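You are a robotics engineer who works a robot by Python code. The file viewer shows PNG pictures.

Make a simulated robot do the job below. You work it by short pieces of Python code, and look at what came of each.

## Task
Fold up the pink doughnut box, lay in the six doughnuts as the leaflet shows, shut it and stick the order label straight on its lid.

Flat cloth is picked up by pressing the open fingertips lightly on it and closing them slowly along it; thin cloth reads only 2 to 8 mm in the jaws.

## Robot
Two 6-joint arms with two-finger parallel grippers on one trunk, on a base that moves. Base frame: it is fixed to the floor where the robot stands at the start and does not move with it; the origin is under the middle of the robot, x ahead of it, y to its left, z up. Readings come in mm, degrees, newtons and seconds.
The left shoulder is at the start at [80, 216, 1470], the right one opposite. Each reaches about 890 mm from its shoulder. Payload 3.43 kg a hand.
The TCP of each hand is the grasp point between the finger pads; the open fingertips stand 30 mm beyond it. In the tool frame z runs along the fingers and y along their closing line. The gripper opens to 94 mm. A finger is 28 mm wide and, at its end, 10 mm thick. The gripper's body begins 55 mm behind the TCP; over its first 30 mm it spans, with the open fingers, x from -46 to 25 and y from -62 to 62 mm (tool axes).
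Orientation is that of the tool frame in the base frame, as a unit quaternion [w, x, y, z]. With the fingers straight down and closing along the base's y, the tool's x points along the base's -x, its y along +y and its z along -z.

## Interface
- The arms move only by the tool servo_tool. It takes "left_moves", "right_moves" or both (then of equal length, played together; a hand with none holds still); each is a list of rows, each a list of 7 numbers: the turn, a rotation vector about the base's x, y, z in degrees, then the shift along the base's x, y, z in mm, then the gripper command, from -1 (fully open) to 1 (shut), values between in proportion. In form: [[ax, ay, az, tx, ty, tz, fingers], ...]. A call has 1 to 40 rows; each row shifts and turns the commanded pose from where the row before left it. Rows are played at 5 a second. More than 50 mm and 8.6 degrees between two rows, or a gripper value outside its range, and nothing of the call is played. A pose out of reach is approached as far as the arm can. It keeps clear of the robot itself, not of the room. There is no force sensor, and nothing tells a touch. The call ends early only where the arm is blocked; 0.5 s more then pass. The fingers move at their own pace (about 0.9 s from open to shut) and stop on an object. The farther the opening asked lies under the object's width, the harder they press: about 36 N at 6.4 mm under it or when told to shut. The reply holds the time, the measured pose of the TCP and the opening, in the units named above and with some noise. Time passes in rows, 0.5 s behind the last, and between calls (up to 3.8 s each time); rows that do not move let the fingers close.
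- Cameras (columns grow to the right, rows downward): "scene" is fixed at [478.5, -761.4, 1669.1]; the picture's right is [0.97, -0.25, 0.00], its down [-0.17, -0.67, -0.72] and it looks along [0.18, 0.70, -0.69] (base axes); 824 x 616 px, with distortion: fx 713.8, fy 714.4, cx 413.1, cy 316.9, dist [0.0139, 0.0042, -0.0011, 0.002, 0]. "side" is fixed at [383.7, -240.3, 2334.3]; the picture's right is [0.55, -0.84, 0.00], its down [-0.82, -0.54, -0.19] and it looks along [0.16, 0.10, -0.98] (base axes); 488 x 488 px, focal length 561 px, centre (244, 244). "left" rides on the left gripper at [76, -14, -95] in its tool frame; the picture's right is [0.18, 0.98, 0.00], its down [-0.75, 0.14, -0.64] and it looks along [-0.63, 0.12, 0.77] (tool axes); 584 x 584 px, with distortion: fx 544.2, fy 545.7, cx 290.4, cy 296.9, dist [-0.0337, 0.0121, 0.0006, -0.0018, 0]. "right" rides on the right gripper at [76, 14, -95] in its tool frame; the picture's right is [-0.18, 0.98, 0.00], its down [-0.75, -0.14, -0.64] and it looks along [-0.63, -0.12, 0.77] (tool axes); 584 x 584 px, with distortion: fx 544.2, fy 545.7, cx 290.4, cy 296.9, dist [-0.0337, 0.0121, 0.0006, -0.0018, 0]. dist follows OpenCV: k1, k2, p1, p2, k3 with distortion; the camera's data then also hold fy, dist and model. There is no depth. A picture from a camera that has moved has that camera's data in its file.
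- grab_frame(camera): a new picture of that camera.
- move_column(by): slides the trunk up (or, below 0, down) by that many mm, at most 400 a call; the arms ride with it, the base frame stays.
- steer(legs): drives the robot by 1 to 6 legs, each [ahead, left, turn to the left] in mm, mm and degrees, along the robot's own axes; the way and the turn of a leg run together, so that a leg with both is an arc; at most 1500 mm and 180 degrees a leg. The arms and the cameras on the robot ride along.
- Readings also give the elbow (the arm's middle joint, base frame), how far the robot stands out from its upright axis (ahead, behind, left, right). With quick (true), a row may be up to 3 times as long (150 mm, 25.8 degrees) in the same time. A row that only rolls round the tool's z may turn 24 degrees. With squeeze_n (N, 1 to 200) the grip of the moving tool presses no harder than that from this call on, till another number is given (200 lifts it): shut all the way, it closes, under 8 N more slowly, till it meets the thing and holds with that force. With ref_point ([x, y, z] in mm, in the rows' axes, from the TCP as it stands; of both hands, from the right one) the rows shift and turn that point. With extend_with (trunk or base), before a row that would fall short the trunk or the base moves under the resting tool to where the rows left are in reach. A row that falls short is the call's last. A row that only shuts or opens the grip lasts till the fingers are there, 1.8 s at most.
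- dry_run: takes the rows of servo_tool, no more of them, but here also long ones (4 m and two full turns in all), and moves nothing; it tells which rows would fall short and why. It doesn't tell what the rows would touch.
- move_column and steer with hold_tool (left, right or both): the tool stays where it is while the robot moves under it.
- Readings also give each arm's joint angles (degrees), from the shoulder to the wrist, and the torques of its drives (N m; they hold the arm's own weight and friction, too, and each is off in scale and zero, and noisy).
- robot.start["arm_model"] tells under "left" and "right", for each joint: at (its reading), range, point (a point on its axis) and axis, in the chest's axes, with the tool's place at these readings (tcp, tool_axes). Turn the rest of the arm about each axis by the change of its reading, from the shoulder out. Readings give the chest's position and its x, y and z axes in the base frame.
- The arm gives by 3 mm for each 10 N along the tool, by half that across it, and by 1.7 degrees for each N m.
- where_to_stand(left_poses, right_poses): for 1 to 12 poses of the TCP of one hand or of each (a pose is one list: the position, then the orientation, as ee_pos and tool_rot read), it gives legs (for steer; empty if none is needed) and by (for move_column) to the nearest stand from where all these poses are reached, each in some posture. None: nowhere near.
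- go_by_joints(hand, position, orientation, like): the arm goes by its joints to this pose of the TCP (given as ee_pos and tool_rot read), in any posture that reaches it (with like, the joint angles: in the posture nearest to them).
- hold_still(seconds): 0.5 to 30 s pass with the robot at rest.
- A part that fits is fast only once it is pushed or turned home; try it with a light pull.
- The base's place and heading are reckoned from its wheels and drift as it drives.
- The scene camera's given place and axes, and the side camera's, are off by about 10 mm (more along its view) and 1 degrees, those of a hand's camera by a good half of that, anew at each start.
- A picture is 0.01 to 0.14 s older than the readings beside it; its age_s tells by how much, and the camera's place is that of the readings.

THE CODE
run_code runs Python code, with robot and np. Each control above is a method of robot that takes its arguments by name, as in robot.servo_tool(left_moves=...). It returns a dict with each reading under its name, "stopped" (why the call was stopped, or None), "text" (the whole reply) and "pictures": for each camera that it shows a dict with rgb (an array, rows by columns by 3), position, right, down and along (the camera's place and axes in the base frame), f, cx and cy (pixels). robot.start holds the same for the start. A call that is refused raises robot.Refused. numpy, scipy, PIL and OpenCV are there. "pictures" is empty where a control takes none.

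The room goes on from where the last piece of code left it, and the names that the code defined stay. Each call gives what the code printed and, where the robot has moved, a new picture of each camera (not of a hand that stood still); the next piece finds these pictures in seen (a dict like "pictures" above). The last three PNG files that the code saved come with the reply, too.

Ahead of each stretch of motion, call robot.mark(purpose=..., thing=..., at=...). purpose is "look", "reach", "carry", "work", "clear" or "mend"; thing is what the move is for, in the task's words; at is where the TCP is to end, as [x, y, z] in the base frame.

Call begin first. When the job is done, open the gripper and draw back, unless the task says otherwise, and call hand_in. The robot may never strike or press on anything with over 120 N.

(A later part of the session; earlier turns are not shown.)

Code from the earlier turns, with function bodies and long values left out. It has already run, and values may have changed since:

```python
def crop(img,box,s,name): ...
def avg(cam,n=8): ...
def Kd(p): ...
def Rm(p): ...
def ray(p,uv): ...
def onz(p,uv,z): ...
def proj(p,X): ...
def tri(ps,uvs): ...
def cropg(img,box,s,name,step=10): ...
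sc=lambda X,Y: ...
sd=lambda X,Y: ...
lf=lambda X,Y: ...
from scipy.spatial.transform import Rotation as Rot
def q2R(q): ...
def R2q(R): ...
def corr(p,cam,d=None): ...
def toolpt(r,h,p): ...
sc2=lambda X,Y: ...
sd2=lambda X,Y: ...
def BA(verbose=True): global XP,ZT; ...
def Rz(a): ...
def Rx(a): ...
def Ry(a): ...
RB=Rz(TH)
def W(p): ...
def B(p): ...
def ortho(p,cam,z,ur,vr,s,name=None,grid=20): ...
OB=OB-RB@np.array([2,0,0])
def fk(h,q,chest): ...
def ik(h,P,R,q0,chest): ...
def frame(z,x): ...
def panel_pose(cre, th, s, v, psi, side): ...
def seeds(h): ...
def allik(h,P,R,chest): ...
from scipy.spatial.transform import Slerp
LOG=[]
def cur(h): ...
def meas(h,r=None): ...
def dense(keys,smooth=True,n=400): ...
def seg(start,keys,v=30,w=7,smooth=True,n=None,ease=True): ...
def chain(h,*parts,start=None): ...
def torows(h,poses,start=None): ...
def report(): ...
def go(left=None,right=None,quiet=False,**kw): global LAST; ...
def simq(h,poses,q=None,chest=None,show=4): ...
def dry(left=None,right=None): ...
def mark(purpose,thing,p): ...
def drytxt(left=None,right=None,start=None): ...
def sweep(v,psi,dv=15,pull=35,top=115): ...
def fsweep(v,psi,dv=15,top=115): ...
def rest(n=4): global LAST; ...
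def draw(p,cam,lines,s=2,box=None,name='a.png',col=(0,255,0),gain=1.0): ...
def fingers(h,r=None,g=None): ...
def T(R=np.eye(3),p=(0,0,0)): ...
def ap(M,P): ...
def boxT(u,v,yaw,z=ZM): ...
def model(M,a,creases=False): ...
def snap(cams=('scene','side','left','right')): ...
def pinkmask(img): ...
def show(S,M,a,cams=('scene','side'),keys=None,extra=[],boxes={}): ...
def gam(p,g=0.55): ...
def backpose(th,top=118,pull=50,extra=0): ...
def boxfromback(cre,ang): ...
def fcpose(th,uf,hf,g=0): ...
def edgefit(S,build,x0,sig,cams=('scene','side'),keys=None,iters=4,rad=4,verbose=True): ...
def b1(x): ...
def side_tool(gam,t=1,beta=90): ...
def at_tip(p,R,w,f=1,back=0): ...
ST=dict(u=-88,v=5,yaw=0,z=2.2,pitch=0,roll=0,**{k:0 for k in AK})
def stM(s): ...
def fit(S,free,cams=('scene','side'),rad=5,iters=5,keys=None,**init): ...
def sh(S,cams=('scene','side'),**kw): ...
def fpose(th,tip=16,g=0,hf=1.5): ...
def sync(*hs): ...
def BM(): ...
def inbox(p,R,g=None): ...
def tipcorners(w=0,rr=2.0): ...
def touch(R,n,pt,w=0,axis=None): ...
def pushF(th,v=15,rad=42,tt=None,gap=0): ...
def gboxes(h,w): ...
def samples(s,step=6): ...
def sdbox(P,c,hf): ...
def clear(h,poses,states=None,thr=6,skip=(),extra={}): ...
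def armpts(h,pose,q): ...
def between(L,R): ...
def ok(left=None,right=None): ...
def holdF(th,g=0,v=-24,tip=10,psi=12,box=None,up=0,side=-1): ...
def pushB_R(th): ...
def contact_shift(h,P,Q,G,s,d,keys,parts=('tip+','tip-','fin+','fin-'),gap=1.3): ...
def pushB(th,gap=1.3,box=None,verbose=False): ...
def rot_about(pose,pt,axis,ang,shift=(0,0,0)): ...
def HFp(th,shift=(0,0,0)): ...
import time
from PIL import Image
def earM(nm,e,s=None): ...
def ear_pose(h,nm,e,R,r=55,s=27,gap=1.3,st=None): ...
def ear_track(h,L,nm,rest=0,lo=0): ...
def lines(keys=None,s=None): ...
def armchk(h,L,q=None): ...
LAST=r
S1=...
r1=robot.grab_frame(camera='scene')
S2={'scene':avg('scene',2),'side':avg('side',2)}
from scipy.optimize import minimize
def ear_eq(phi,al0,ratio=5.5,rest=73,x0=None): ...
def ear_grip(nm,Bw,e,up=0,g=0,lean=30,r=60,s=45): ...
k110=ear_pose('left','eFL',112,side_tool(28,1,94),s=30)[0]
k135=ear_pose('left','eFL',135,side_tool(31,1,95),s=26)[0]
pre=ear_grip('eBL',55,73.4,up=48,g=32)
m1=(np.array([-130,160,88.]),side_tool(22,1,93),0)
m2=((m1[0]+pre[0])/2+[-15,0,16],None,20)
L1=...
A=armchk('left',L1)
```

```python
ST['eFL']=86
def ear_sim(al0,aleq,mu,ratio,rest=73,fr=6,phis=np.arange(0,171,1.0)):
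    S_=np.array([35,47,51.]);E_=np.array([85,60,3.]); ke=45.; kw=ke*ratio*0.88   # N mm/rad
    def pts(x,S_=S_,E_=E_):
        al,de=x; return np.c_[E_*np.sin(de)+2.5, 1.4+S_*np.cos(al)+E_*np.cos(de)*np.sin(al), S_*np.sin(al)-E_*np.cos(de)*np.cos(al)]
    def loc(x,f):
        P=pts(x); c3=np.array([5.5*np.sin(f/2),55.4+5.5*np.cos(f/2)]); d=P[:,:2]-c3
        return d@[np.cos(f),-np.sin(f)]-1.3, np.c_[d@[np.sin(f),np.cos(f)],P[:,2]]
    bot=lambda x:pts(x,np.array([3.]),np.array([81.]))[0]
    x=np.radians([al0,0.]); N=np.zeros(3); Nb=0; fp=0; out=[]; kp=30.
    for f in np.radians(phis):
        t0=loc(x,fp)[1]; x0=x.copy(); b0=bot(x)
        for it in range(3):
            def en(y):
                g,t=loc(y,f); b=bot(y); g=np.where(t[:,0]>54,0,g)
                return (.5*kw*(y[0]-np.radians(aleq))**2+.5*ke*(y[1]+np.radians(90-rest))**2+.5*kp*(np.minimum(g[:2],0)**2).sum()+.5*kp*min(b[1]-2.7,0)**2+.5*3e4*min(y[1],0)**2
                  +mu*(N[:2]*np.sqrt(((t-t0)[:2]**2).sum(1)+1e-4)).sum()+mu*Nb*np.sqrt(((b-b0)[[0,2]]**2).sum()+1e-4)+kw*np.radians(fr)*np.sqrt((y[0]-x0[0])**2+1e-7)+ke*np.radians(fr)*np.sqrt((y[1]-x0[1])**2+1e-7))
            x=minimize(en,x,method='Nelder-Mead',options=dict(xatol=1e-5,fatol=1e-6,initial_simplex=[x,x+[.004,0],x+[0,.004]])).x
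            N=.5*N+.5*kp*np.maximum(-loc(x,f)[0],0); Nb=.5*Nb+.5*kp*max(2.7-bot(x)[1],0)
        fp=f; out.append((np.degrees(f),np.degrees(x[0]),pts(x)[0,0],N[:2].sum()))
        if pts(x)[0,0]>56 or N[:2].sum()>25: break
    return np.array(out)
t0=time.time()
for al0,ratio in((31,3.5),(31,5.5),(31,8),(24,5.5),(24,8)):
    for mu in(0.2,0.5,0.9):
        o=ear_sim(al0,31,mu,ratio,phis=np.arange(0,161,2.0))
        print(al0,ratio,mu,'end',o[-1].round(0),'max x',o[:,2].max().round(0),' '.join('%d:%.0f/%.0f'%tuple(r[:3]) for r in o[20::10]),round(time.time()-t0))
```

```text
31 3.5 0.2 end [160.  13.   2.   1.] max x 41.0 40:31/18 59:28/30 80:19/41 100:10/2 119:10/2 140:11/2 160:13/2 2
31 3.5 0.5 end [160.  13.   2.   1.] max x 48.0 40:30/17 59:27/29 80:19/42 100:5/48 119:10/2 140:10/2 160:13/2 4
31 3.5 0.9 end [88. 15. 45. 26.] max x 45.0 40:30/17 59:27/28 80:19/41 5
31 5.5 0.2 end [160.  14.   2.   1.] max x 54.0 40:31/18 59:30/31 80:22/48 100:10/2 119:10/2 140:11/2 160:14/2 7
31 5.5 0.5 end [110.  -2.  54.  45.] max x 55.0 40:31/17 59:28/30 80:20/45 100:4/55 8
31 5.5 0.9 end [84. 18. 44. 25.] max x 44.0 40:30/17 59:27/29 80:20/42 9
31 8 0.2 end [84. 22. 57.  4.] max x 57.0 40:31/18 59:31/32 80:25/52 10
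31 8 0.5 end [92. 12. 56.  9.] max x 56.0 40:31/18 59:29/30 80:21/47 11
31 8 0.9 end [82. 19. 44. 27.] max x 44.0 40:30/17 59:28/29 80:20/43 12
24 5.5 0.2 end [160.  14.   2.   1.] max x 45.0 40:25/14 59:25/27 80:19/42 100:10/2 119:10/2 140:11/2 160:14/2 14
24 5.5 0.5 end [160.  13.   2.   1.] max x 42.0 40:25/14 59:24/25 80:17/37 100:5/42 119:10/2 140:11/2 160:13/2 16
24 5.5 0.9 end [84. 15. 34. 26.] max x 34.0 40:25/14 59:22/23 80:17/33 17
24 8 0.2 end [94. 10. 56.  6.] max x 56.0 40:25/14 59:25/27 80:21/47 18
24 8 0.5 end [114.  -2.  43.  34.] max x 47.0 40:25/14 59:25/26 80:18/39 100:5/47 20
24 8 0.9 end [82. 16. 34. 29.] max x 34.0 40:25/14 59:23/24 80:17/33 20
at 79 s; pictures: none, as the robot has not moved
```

```python
_fk0=fk
def fk(h,q,chest):
    chest=np.array(chest,float)
    C=Rz(chest[3]) if len(chest)==4 else np.array(LAST['chest axes']).T
    if len(chest)==3: u_,s_,vt_=np.linalg.svd(C); C=u_@vt_
    p,R,pts=_fk0(h,q,np.zeros(3)); return C@p+chest[:3],C@R,[C@x+chest[:3] for x in pts]
def chest4():
    a=np.array(LAST['chest axes'])[0]; return np.r_[LAST['chest position'],np.degrees(np.arctan2(a[1],a[0]))]
def armchk(h,L,q=None,ch=None):
    q=np.array(LAST[h+'_joint angles'] if q is None else q); ch=chest4() if ch is None else np.array(ch,float); out=[]
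    for P,Q,G in L:
        q,e,m=ik(h,W(P),RB@Q,q,ch); el=Rz(-ch[3])@(fk(h,q,ch)[2][2]-ch[:3]); out.append((m,np.hypot(el[0],el[1]),e,*q[[0,1,3,4,5,6]]))
    return np.array(out)
def ear_hold(Bw,e,up=0,g=0,lam=20,u0=25,Bf=85,nm='eBL'):
    t=1 if nm[2]=='L' else -1
    R=side_tool(0,t,90+lam); p=np.array([u0,t*132.5,2.8])-R@np.array([14,0,30.]); P,Q,_=inbox(p,R)
    a=dict(ST); a['B']=Bf; M0=earM(nm,90,a)[0]; a['B']=Bw; M1=earM(nm,e,a)[0]; D=M1@np.linalg.inv(M0)
    Q=D[:3,:3]@Q; return ap(D,P)-Q[:,2]*up,Q,g
KL=[ear_hold(59,73.4),ear_hold(85,90),(np.array([-176,262,5.]),side_tool(50,1),0),(np.array([-165,225,85.]),side_tool(50,1),0),(np.array([-130,150,85.]),side_tool(42,1),0),(np.array([-110,140,37.]),side_tool(0,1),0)]
KR=[cur('right')]+[(np.array(p,float),side_tool(g,-1,b),0) for p,g,b in[((-233,-195,58),29,95),((-168,-94,57),32,95),((10,-200,48),40,90),((-55,-100,55),33,100),((-176,-250,5),50,90),((-120,-215,85),55,90),((-80,-135,85),42,90),((-80,-125,37),0,90)]]
np.set_printoptions(linewidth=200,suppress=True,precision=1)
for ch in([-97,0,1470,0],[-97,0,1470,15],[-67,10,1470,15],[-67,10,1508,15]):
    print(ch); print(armchk('left',KL,ch=ch).round(0)); print(armchk('right',KR,ch=ch).round(0))
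print(KL[0],KL[1])
```

```text
[-97, 0, 1470, 0]
[[  11.  340.    0.   16.   18.   79.    7. -104.  -14.]
 [  38.  248.    0.    9.   -1.   97.   -2.  -77.    7.]
 [   7.  328.    0.   52.   10.   67.   40. -108.  -35.]
 [  -1.  298.    0.   47.    6.   88.   47. -116.  -19.]
 [   8.  284.    0.   32.    4.   93.   42. -107.   -8.]
 [  17.  272.    0.   10.    5.   93.   -0.  -98.    5.]]
[[ 37. 213.   0. -42.   6.  90.   5. -78. -65.]
 [ 18. 245.   0.  -7.   1.  97.  30. -97.  -6.]
 [ 28. 255.   0. -20.  12.  83.  31. -87.   4.]
 [ 10. 423.  38.  -8.  52.  12.  41. -68. -22.]
 [ 40. 320.   0. -18.  30.  53.  34. -75.  -6.]
 [ 22. 345.   0.   6.  23.  49.  46. -93. -27.]
 [ 17. 357.   0.   1.  28.  53.  53. -98. -17.]
 [ 26. 339.   0. -12.  31.  55.  42. -89.  -5.]
 [ 30. 304.   0. -28.  33.  51.   0. -85.  12.]]
[-97, 0, 1470, 15]
[[  17.  351.    0.   -2.   28.   64.    7.  -98.  -11.]
 [  40.  263.    0.   -9.    8.   87.   -3.  -75.   10.]
 [  13.  344.    0.   30.   16.   60.   43. -102.  -31.]
 [   5.  315.    0.   25.   11.   81.   48. -110.  -15.]
 [  13.  302.    0.   11.   12.   84.   42. -102.   -5.]
 [  19.  285.    0.   -8.   14.   81.    0.  -96.    8.]]
[[  36.  228.    0.  -30.   -3.  101.    4.  -79.  -63.]
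 [  16.  225.    0.   12.   -7.  106.   30.  -99.   -9.]
 [  26.  249.    0.   -4.    2.   95.   32.  -89.    4.]
 [  10.  463.    4.   10.   50.   12.   41.  -75.  -26.]
 [  34.  311.    0.   -2.   18.   72.   33.  -81.   -3.]
 [  15.  323.    0.   25.   13.   64.   45. -100.  -27.]
 [  11.  340.    0.   20.   17.   70.   53. -104.  -14.]
 [  20.  328.    0.    5.   19.   73.   42.  -95.   -2.]
 [  23.  300.    0.  -13.   21.   71.   -0.  -92.   12.]]
[-67, 10, 1470, 15]
[[  13.  326.    0.   -2.   22.   73.    7. -102.  -10.]
 [  38.  247.    0.  -10.    3.   93.   -4.  -77.   11.]
 [  10.  317.    0.   32.   10.   67.   42. -105.  -31.]
 [   3.  291.    0.   27.    6.   87.   48. -112.  -15.]
 [  12.  280.    0.   12.    7.   91.   42. -103.   -4.]
 [  18.  265.    0.   -9.    9.   88.    0.  -97.    9.]]
[[  36.  232.    0.  -32.   -7.  105.    3.  -79.  -60.]
 [  15.  210.    0.   14.  -12.  110.   30. -100.  -11.]
 [  25.  236.    0.   -4.   -3.  100.   32.  -90.    5.]
 [  29.  411.    0.   11.   36.   40.   39.  -86.  -18.]
 [  32.  289.    0.   -2.   13.   80.   33.  -83.   -2.]
 [  12.  299.    0.   27.    8.   71.   44. -103.  -27.]
 [   8.  316.    0.   21.   12.   77.   53. -107.  -13.]
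 [  17.  305.    0.    6.   14.   81.   42.  -98.   -1.]
 [  20.  279.    0.  -13.   16.   80.   -0.  -95.   13.]]
[-67, 10, 1508, 15]
[[  21.  328.    0.   -2.   23.   65.    7.  -94.  -11.]
 [  45.  248.    0.  -10.    4.   86.   -4.  -70.   11.]
 [  16.  334.    0.   32.   14.   56.   41.  -99.  -37.]
 [   7.  295.    0.   27.    7.   79.   46. -108.  -21.]
 [  17.  281.    0.   12.    7.   83.   41.  -98.   -9.]
 [  25.  266.    0.   -9.   10.   81.    0.  -90.    9.]]
[[  43.  232.    0.  -32.   -7.   98.    3.  -72.  -61.]
 [  21.  211.    0.   14.  -12.  103.   29.  -94.  -14.]
 [  31.  236.    0.   -4.   -3.   93.   32.  -84.    1.]
 [  10.  451.    2.   11.   46.   12.   41.  -73.  -29.]
 [  38.  292.    0.   -2.   14.   72.   34.  -77.   -6.]
 [  18.  314.    0.   27.   11.   60.   43.  -97.  -33.]
 [  13.  323.    0.   21.   14.   68.   51. -102.  -19.]
 [  23.  308.    0.    6.   15.   73.   42.  -92.   -6.]
 [  27.  281.    0.  -13.   16.   72.   -0.  -88.   13.]]
(array([-54. , 158.2,  57.8]), array([[-1. ,  0.2, -0.1],
       [ 0.2,  1. , -0.1],
       [ 0.1, -0.1, -1. ]]), 0) (array([-77. , 139.7,  35.8]), array([[-0.9, -0. ,  0.3],
       [-0. ,  1. ,  0. ],
       [-0.3, -0. , -0.9]]), 0)
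at 79 s; pictures: none, as the robot has not moved
```

```python
mark('reach','right-hand ears of the doughnut box',meas('right')[0])
r=robot.steer(legs=[[32,6,15.2]],hold_tool='both'); LAST=r; LOG.append(r)
print(r['text']); report()
S={'scene':avg('scene',3),'side':avg('side',3),'left':avg('left',3),'right':avg('right',3)}
fit(S,'u v yaw B lid F',keys=['lid','tuck','wR','iR','sR','eBR','eFR','iL'],rad=6)
a1=draw(S['left'],'left',lines(),s=1.4,name=None); a2=draw(S['right'],'right',lines(),s=1.4,name=None)
Image.fromarray(np.hstack([a1,a2])).save('hands.png')
sh(S)
```

```text
t: 81.9
left_ee_pos: [438.5, 325.3, 997.8]
left_tool_rot: [-0.032, -0.014, 0.996, -0.082]
left_gripper_width: 31.6
left_joint angles: [-1.6, 26.1, 0.0, 77.8, 8.8, -109.4, -9.4]
left_joint torques: [0.14, 16.9, -0.96, 6.17, 0.18, -0.1, -0.12]
left_elbow: [143.2, 284.4, 1164.6]
right_ee_pos: [320.2, 109.5, 921.0]
right_tool_rot: [-0.174, 0.794, -0.583, 0.0]
right_gripper_width: 6.8
right_joint angles: [-32.2, -7.3, 0.0, 105.4, 2.4, -78.2, -60.1]
right_joint torques: [-1.3, 5.58, -0.56, 6.07, 0.14, 0.34, 0.12]
right_elbow: [60.6, -183.3, 1105.6]
trunk travel left (down, up): [-801.0, 39.0]
robot x, y, heading: [-68.6, 14.1, 15.4]
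stands out: [634.0, 403.0, 348.0, 344.0]
chest position: [-66.1, 10.4, 1469.8]
chest axes: [[0.965, 0.2624, -0.0005], [-0.2624, 0.965, 0.0], [0.0005, 0.0001, 1.0]]
left at [-29.2 161.3 117.8] err [ 2.  -1.9 -1.5] rot err [ 0.1 -0.   0.1] g 31.6 q [-1.6, 26.1, 0.0, 77.8, 8.8, -109.4, -9.4] tq [0.14, 16.9, -0.96, 6.17, 0.18, -0.1, -0.12]
right at [-199.9  -15.9   41. ] err [6.6 1.3 0.1] rot err [ 0.  -1.2 -0.2] g 6.8 q [-32.2, -7.3, 0.0, 105.4, 2.4, -78.2, -60.1] tq [-1.3, 5.58, -0.56, 6.07, 0.14, 0.34, 0.12]
t 81.9 chest [-66.1, 10.4, 1469.8] stopped None
fit [-101.4, 6.5, 0.4, 57.2, -1.4, 75.1] sd [0.2, 0.1, 0.0, 0.6, 0.7, 0.4] n 284 med 0.18
{'u': -101.4, 'v': 6.5, 'yaw': 0.4, 'B': 57.2, 'lid': -1.4, 'F': 75.1}
at 82 s; pictures: scene, side, hands.png, a.png, b.png
```

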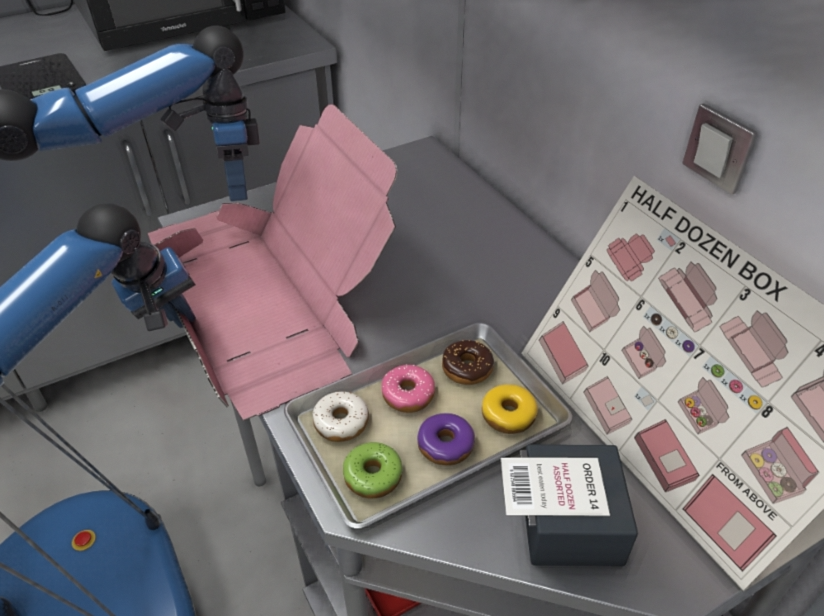

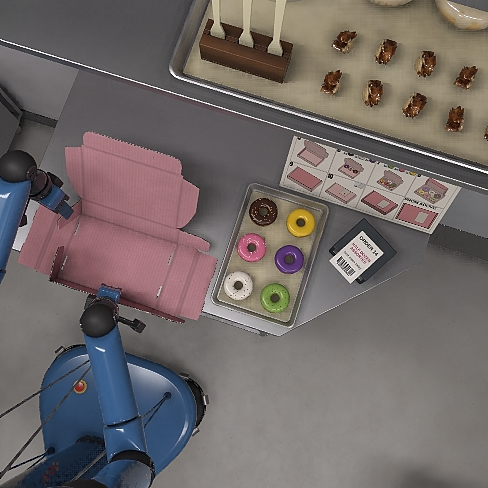

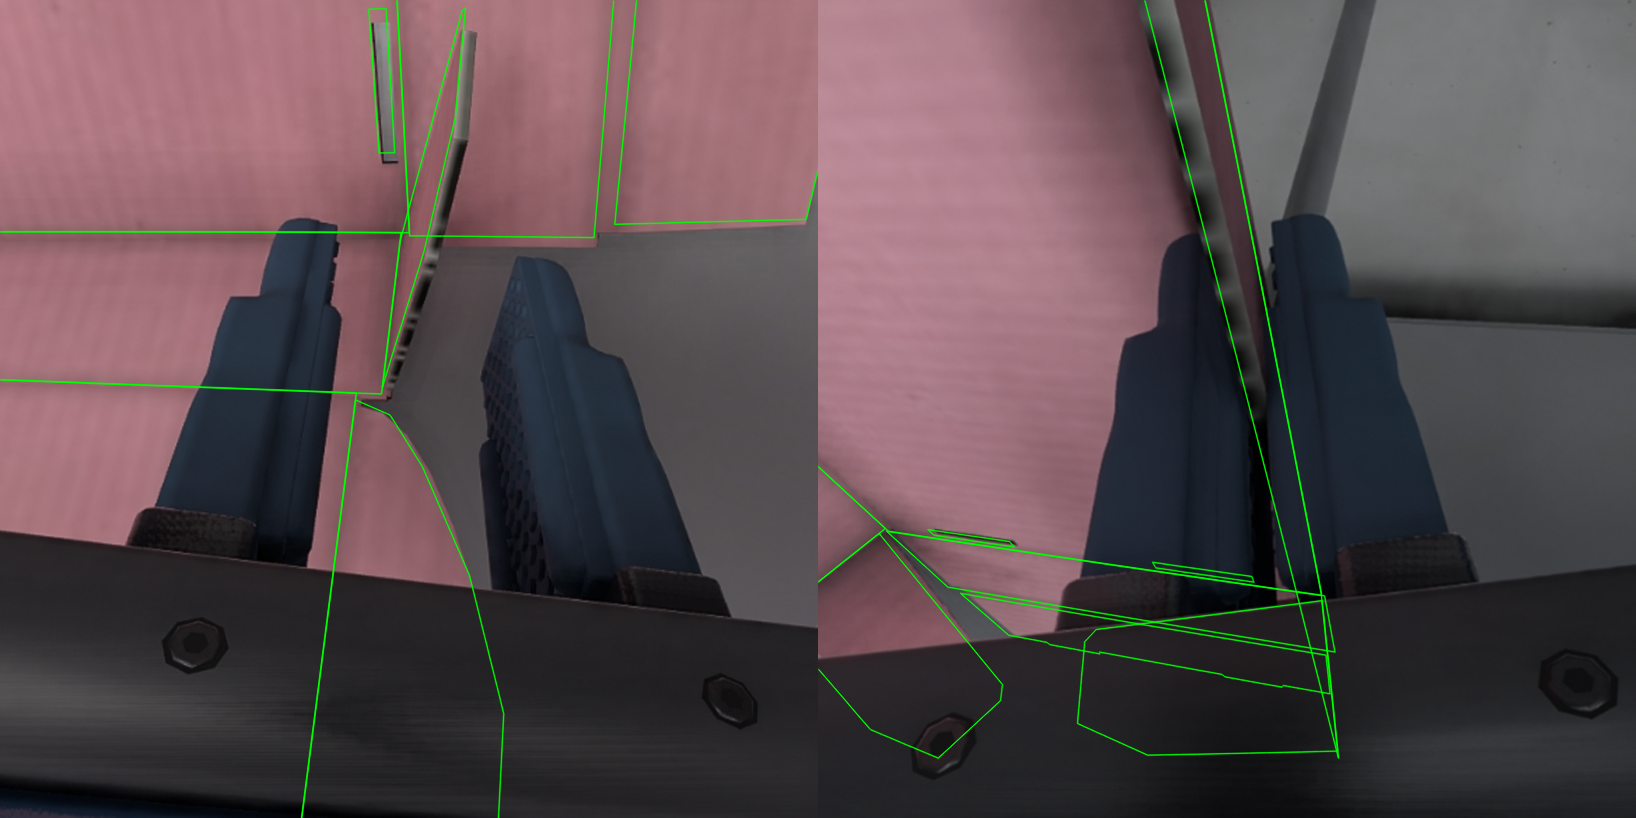

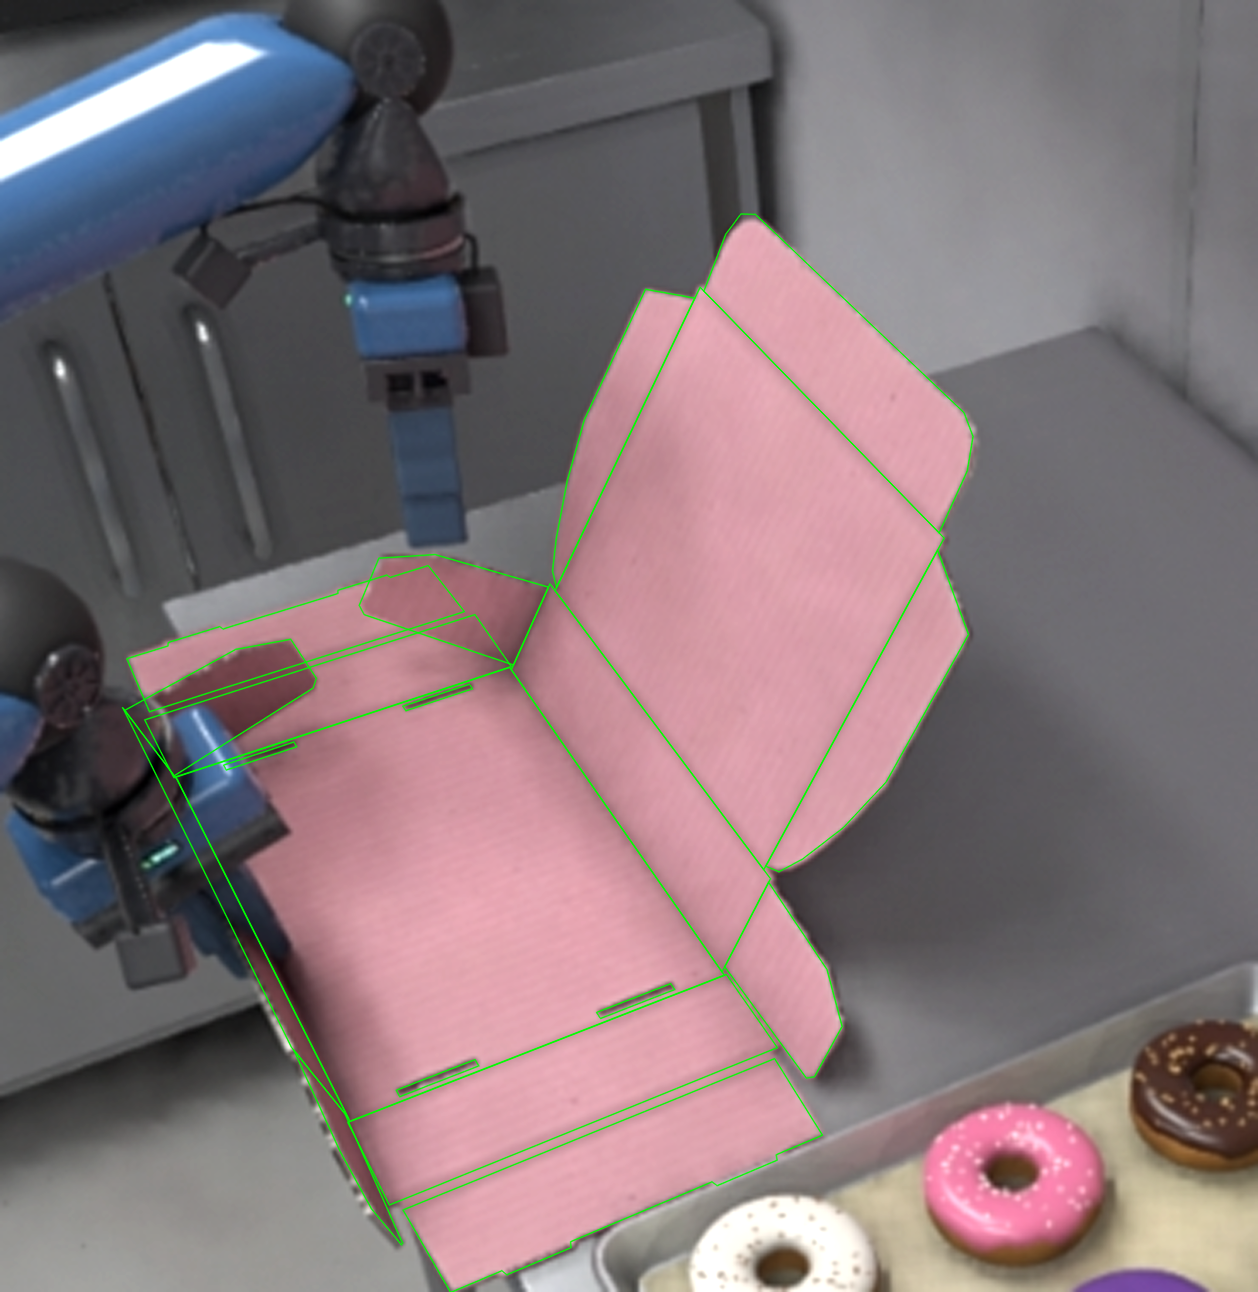

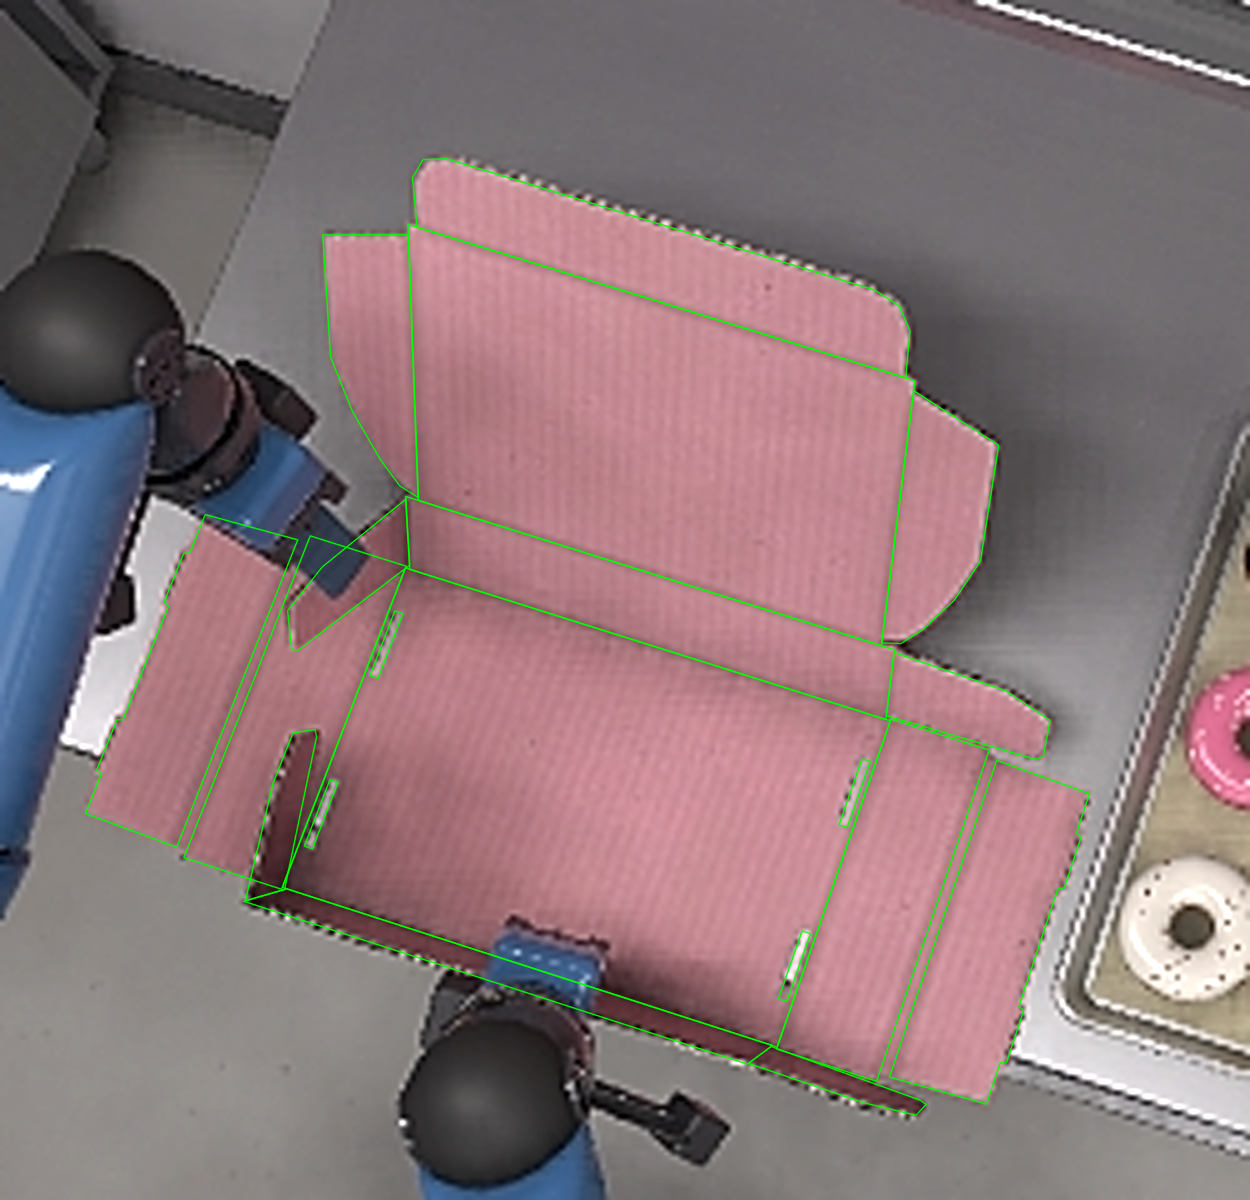

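```python
ODO=np.zeros(3); _corr0=corr; OB0=OB.copy()
def corr(p,cam,d=None):
    q=_corr0(p,cam,d)
    if cam in('scene','side'): q['position']=q['position']+ODO
    return q
def set_odo(du,dv):
    global ODO,OB
    ODO=ODO+RB@np.array([du,dv,0.]); OB=OB0+ODO
set_odo(2.4,0.8)
sync('left','right')
B0=57.3
k0=ear_hold(B0,73.4,g=26); pre=ear_hold(B0,73.4,up=32,g=32)
L1=chain('left',([pre,k0],dict(v=22,w=6)),('wait',dict(n=3,g=0)))
arc=[ear_hold(B0+(85-B0)*f,73.4+16.6*f) for f in np.linspace(0,1,8)[1:]]
L2=chain('left',(arc,dict(v=12,w=6)),([(arc[-1][0]+[0,0,-6],None,0)],dict(n=2)),start=L1[-1])
clear('left',L1[:-3]); clear('left',L2[-3:-2],[{'B':85,'eBL':90}]); between(L1+L2,[cur('right')]); print(armchk('left',L1+L2)[:,:2].min(0))
for x in L1+L2: print(x[0],x[2])
```

```text
left near: {}
left near: {('tip+', 'base'): (1.1, 0), ('tip-', 'base'): (0.7, 0), ('tip+', 'eBL'): (-0.0, 0), ('fin+', 'eBL'): (-2.5, 0), ('tip-', 'eBL'): (-0.0, 0), ('fin-', 'eBL'): (-2.5, 0), ('tip+', 'sL'): (0.6, 0), ('tip-', 'sL'): (2.6, 0), ('tip+', 'table'): (2.8, 0), ('tip-', 'table'): (2.8, 0)}
between hands (92, 14)
[  6.2 249. ]
[-37.1 161.2 109.8] 32.0
[-43.5 161.5  95.3] 32.0
[-47.5 160.6  78. ] 29.437453699410742
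[-49.2 158.6  65. ] 27.048906296780068
[-49.7 157.6  58.9] 26.0
[-49.7 157.6  58.9] 0
[-49.7 157.6  58.9] 0
[-49.7 157.6  58.9] 0
[-52.8 155.8  57.3] 0.0
[-57.6 152.9  54.4] 0.0
[-62.5 149.6  50.6] 0.0
[-67.  146.2  46.2] 0.0
[-70.8 142.9  41.5] 0.0
[-73.4 140.4  37.6] 0.0
[-74.4 139.2  35.8] 0.0
[-74.4 139.2  32.8] 0.0
[-74.4 139.2  29.8] 0.0
at 82 s; pictures: none, as the robot has not moved
```

```python
L1=L1+[L1[-1]]
mark('reach','back-left ear of the doughnut box',L1[-1][0]); go(left=L1)
mark('work','back wall of the doughnut box',L2[-2][0]); go(left=L2)
S={'scene':avg('scene',2),'side':avg('side',2),'left':avg('left',1),'right':avg('right',1)}
ST['eBL']=90
fit(S,'u v yaw B lid F',keys=['lid','tuck','wR','iR','sR','eBR','eFR','iL'],rad=6,B=85)
a1=draw(S['left'],'left',lines(),s=1.4,name=None); a2=draw(S['right'],'right',lines(),s=1.4,name=None)
Image.fromarray(np.hstack([a1,a2])).save('hands.png')
sh(S)
```

```text
left at [-49.7 159.   61.4] err [-0.   1.4  2.5] rot err [ 0.  -0.   0.3] g 6.3 q [-2.4, 24.1, 0.0, 70.4, 7.5, -102.5, -10.4] tq [-0.09, 16.96, -1.02, 5.97, 0.04, -0.17, -0.19]
right at [-202.8  -16.7   41. ] err [-0.5  0.   0. ] rot err [0. 0. 0.] g 6.8 q [-32.2, -7.3, 0.0, 105.4, 2.4, -78.2, -60.1] tq [-1.07, 6.3, -0.24, 5.96, 0.13, 0.37, 0.12]
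t 84.6 chest [-66.5, 10.4, 1469.8] stopped None
left at [-75.  139.4  36.7] err [-0.6  0.2  6.9] rot err [ 0.  -1.1  0.1] g 6.3 q [-10.0, 3.5, 0.0, 92.6, -3.8, -75.6, 10.7] tq [0.06, 8.08, -0.94, 3.36, -0.17, 0.2, -0.05]
right at [-205.   -16.4   40.6] err [-2.7  0.3 -0.4] rot err [ 0.1 -0.1 -0.3] g 6.8 q [-32.3, -7.3, 0.0, 105.2, 2.2, -77.9, -59.8] tq [-1.79, 5.15, -0.36, 5.57, 0.21, -0.24, 0.01]
t 86.6 chest [-68.4, 9.2, 1471.0] stopped None
fit [-101.3, 6.3, 0.1, 86.7, -2.9, 73.7] sd [0.2, 0.2, 0.0, 0.5, 0.6, 0.4] n 265 med 0.18
{'u': -101.3, 'v': 6.3, 'yaw': 0.1, 'B': 86.7, 'lid': -2.9, 'F': 73.7}
at 87 s; pictures: scene, left, side, hands.png, a.png, b.png
```

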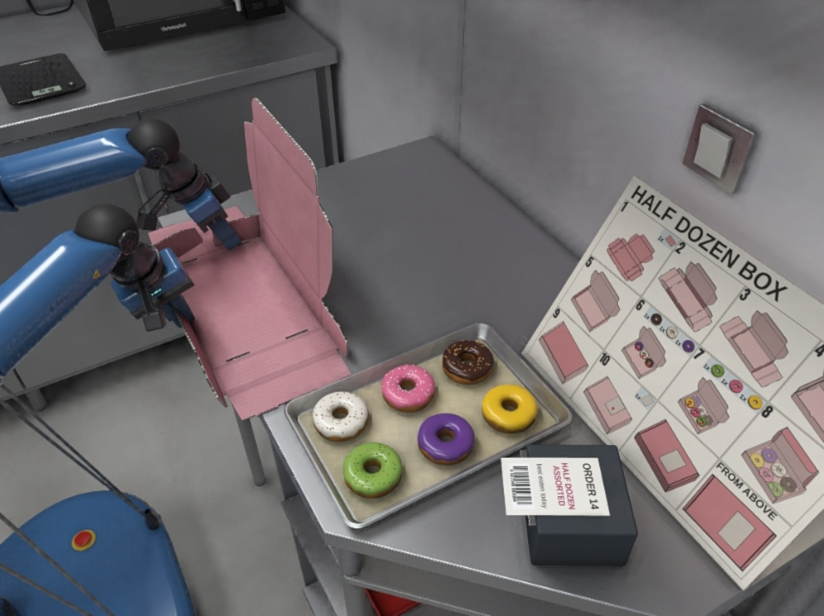

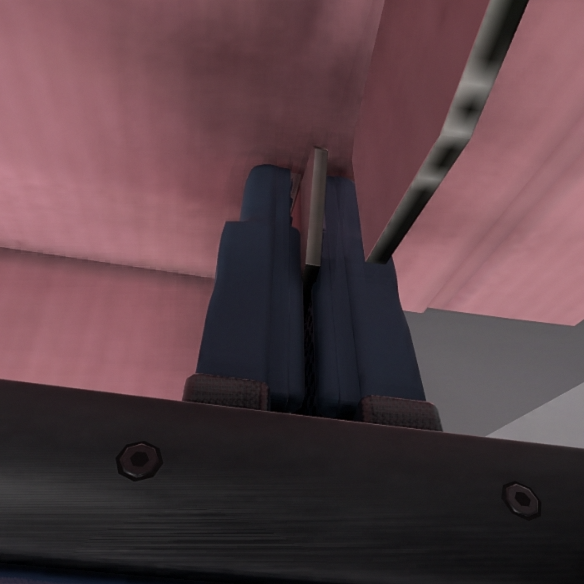

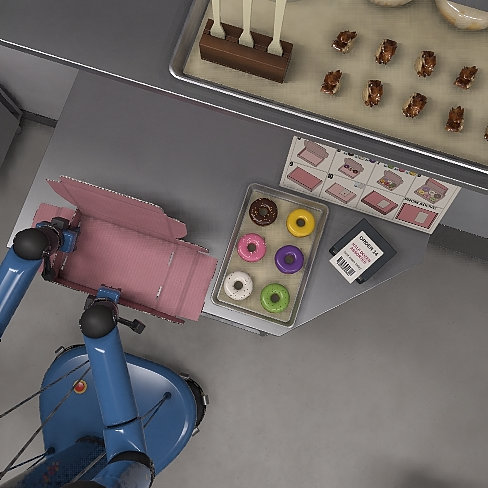

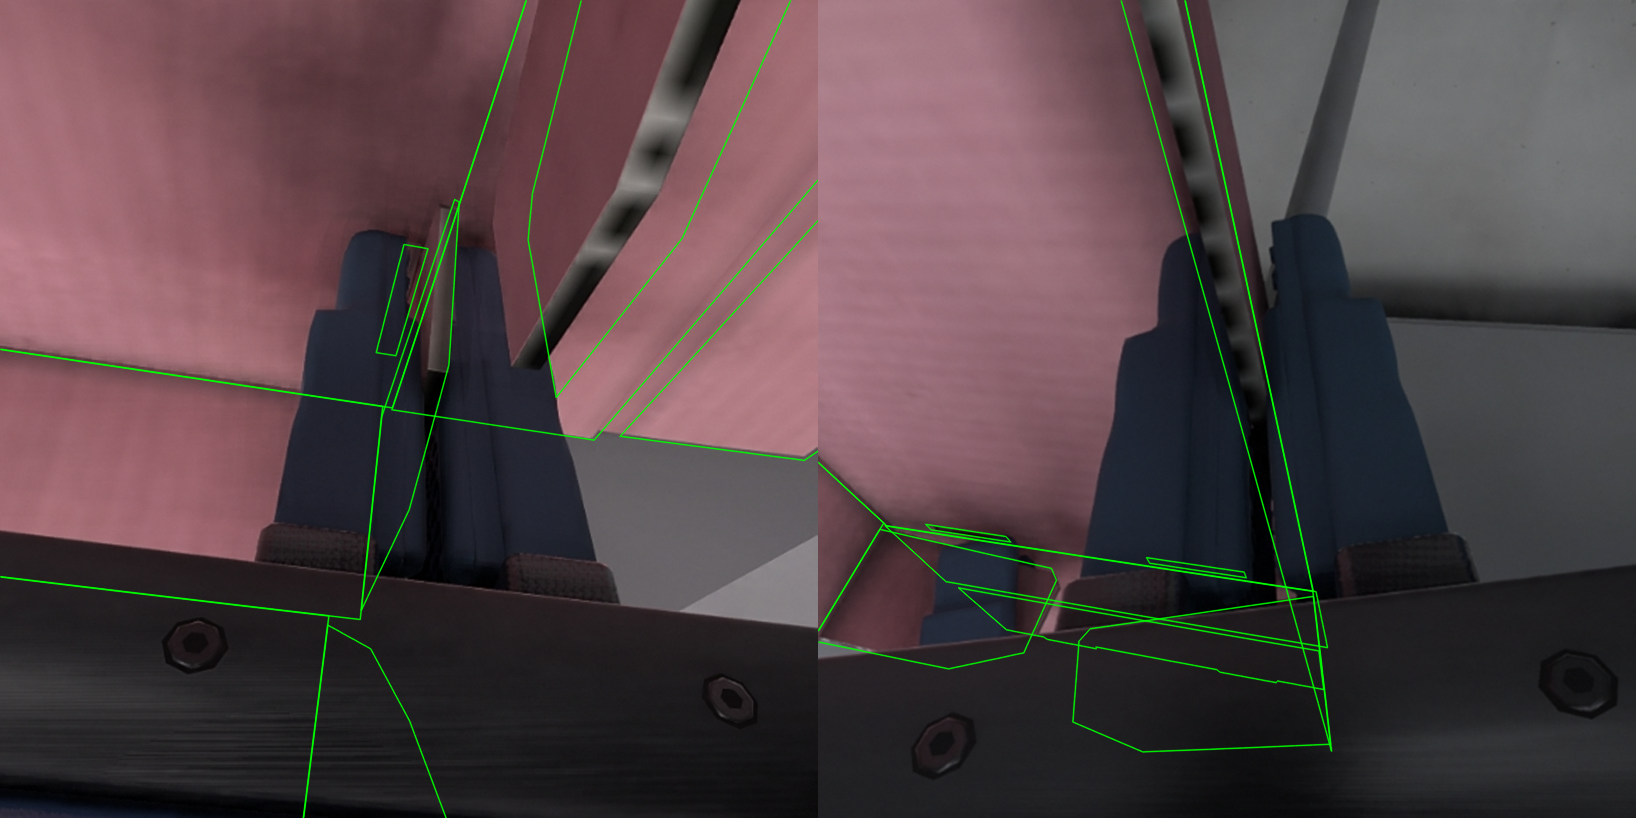

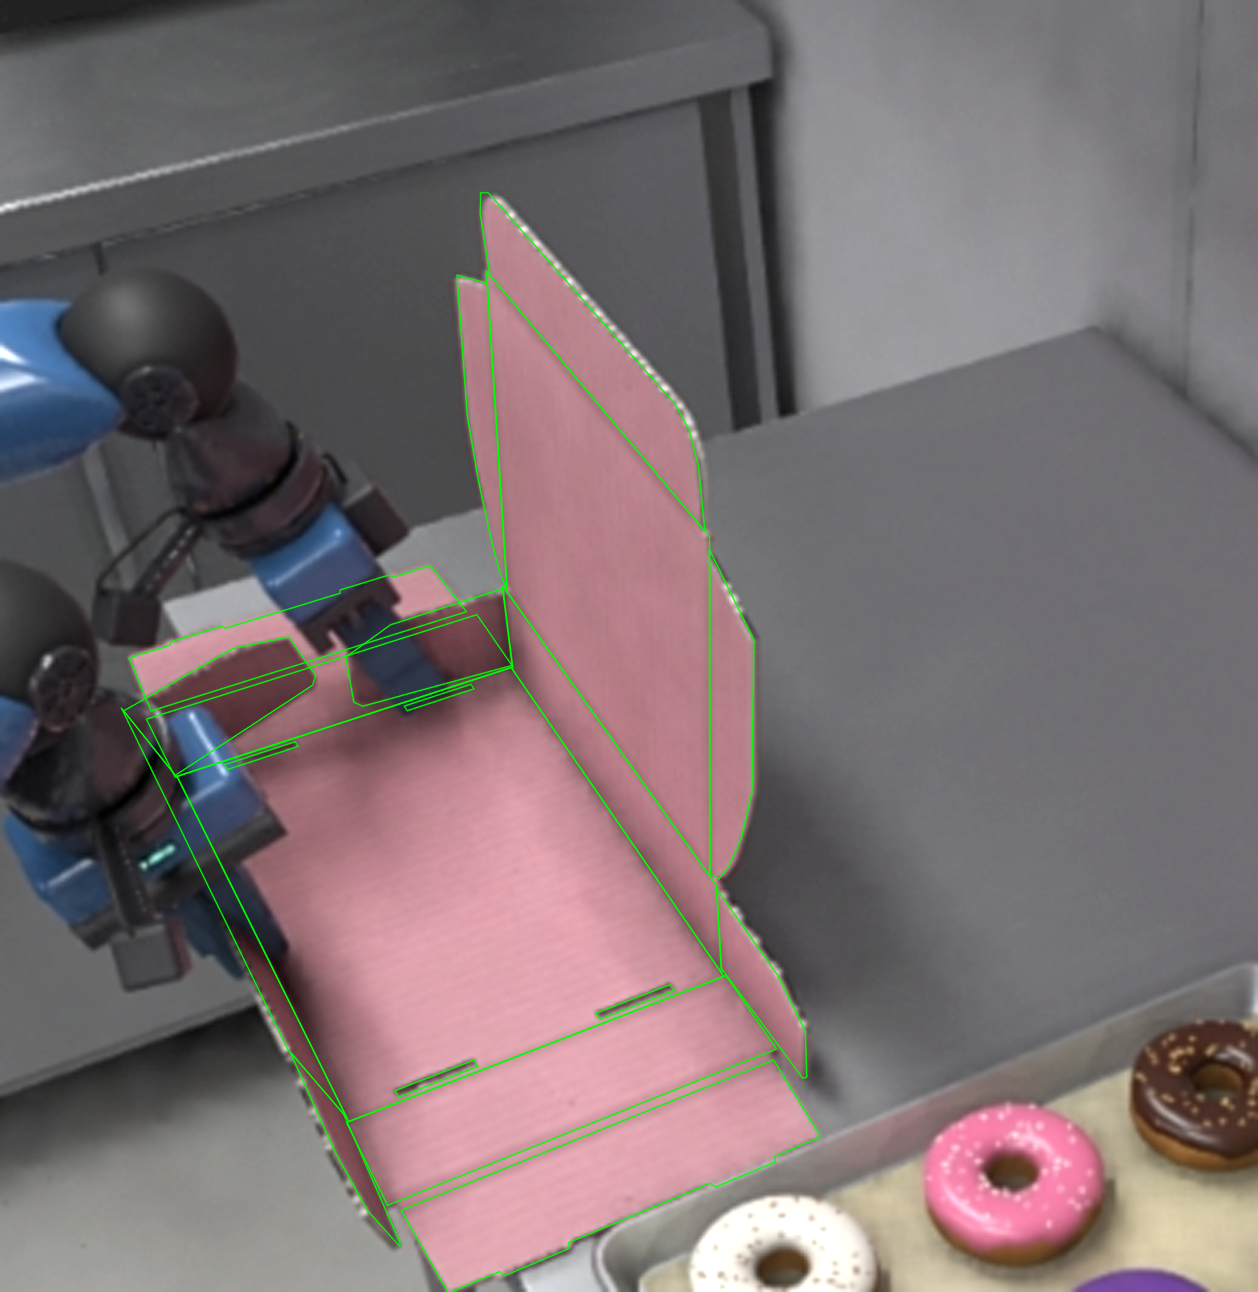

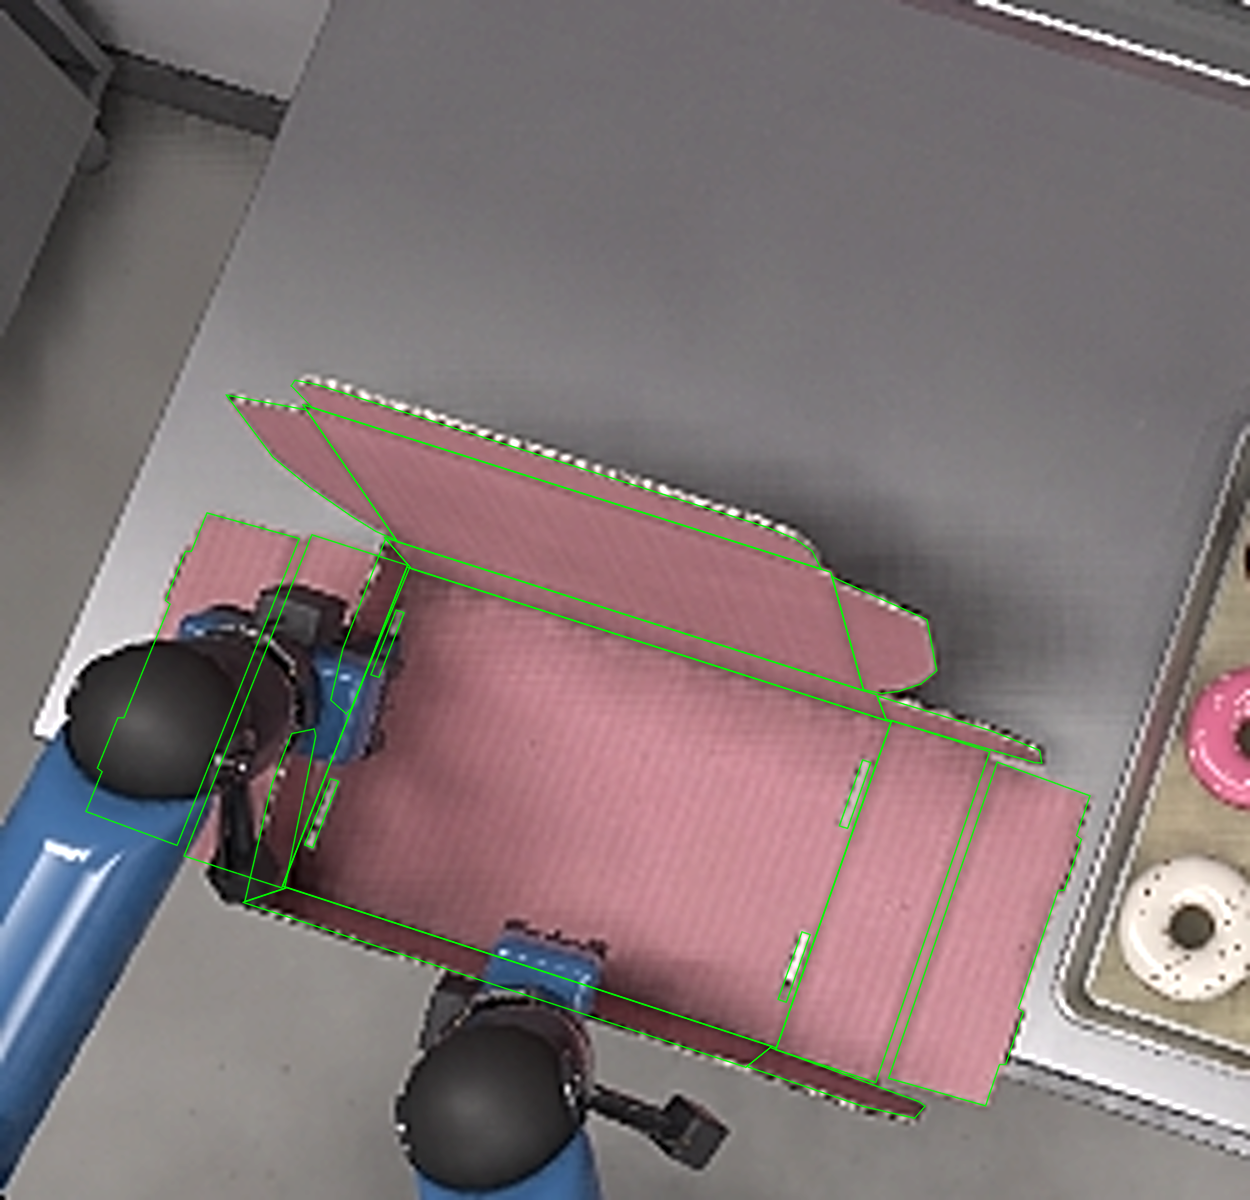

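```python
ST.update(B=85.5,lid=-1.5,F=75)
sync('right')
def rt(gm,be,roll=0): return side_tool(gm,-1,be)@Rz(roll)
c0=cur('right')
ks=[];ES=[(-2,24,100,33,55,-35),(20,27,99,30,55,-30),(45,30,98,28,55,-22),(70,32,97,26,55,-15),(90,32,96,25,55,-8),(110,32,95,25,55,-3),(135,32,95,25,55,0),(159,32,95,25,55,0)]
for e,gm,be,s_,r_,ro in ES:
    k,loc=ear_pose('right','eFR',e,rt(gm,be,ro),s=s_,r=r_); ks.append(k); print(e,k[0],loc)
up1=(c0[0]-c0[1][:,2]*32,c0[1],24)
up2=(np.array([-222,-50,100.]),rt(14,104,-82),20)
o1=(np.array([-240,-150,92.]),rt(20,102,-52),0)
pre=(ks[0][0]+[-13,3,6],rt(23,100,-38),0)
R1=chain('right',('wait',dict(n=2,g=24)),([up1,up2,o1,pre]+ks,dict(v=24,w=8)))
for x in R1: print(x[0],round(x[2]))
print(armchk('right',R1)[:,:2].min(0)); clear('right',R1[2:13]); between([cur('left')],R1)
```

```text
-2 [-223.  -191.4   52. ] [-47. -60.  -0.]
20 [-198.4 -195.7   54.8] [-23.5 -60.1  -0. ]
45 [-175.1 -191.2   58.3] [-30.2 -51.   -0. ]
70 [-155.2 -175.6   61. ] [-27.9 -61.   -0. ]
90 [-145.6 -153.3   62.5] [-26.6 -66.8   0. ]
110 [-143.4 -135.7   63.1] [-29.4 -45.5   0. ]
135 [-148.4 -114.    61.7] [-28.9 -53.5  -0. ]
159 [-163.7  -95.    57.6] [-28.6 -59.5  -0. ]
[-205.   -16.4   40.6] 24
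[-205.   -16.4   40.6] 24
[-208.6  -18.4   52.9] 24
[-214.2  -24.1   72.5] 24
[-218.7  -36.4   91.9] 22
[-223.6  -56.5  100. ] 19
[-229.1  -79.4   99.2] 14
[-234.1 -102.4   97.8] 10
[-238.1 -125.5   95.6] 5
[-240.  -148.5   92.3] 0
[-239.4 -168.6   81. ] 0
[-237.4 -184.4   63.7] 0
[-222.5 -191.5   52. ] 0
[-199.5 -195.7   54.7] 0
[-178.9 -192.4   57.7] 0
[-159.7 -180.8   60.4] 0
[-147.7 -160.9   62.1] 0
[-143.4 -137.9   63. ] 0
[-148.1 -115.    61.8] 0
[-158.  -100.8   59.2] 0
[-163.7  -95.    57.6] 0
[ 19.3 207.3]
right near: {('fin-', 'F'): (4.9, 0), ('fin+', 'eFR'): (5.5, 10), ('tip-', 'eFR'): (1.0, 10), ('fin-', 'eFR'): (1.5, 10)}
between hands (92, 0)
at 87 s; pictures: none, as the robot has not moved
```

```python
cl=cur('left')
Lp=chain('left',([(cl[0]+[1,0,-7],None,0)],dict(n=3,ease=False)))
if ok(left=Lp,right=R1):
    mark('work','front-right ear of the doughnut box',R1[-1][0]); go(left=Lp,right=R1)
    S={'scene':avg('scene',2),'side':avg('side',2),'right':avg('right',1)}
    ST['eFR']=158
    fit(S,'u v yaw B lid',keys=['lid','tuck','wR','wL','iR','sR','eBR','iL'],rad=8)
    draw(S['right'],'right',lines(),s=1.4,name='hands.png')
    sh(S)
```

```text
left at [-75.6 140.   35.8] err [-2.2  0.8 13. ] rot err [-0.2 -1.7  0.4] g 6.3 q [-9.9, 3.5, 0.0, 92.2, -3.8, -74.4, 11.0] tq [0.36, 3.46, -0.96, -0.61, -0.09, -0.47, -0.23]
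right at [-162.2  -95.6   58.3] err [ 1.5 -0.6  0.7] rot err [ 0.1 -0.5  0.3] g 0.0 q [-3.8, -1.7, 0.0, 99.0, 31.7, -89.9, 3.8] tq [-1.67, 7.94, -0.27, 5.74, 0.7, 0.18, 0.15]
t 91.9 chest [-70.3, 9.2, 1470.5] stopped None
fit [-98.7, 5.7, 0.8, 87.6, -2.5] sd [0.2, 0.2, 0.0, 0.3, 0.4] n 360 med 0.24
{'u': -98.7, 'v': 5.7, 'yaw': 0.8, 'B': 87.6, 'lid': -2.5}
at 92 s; pictures: scene, right, side, hands.png, a.png, b.png
```

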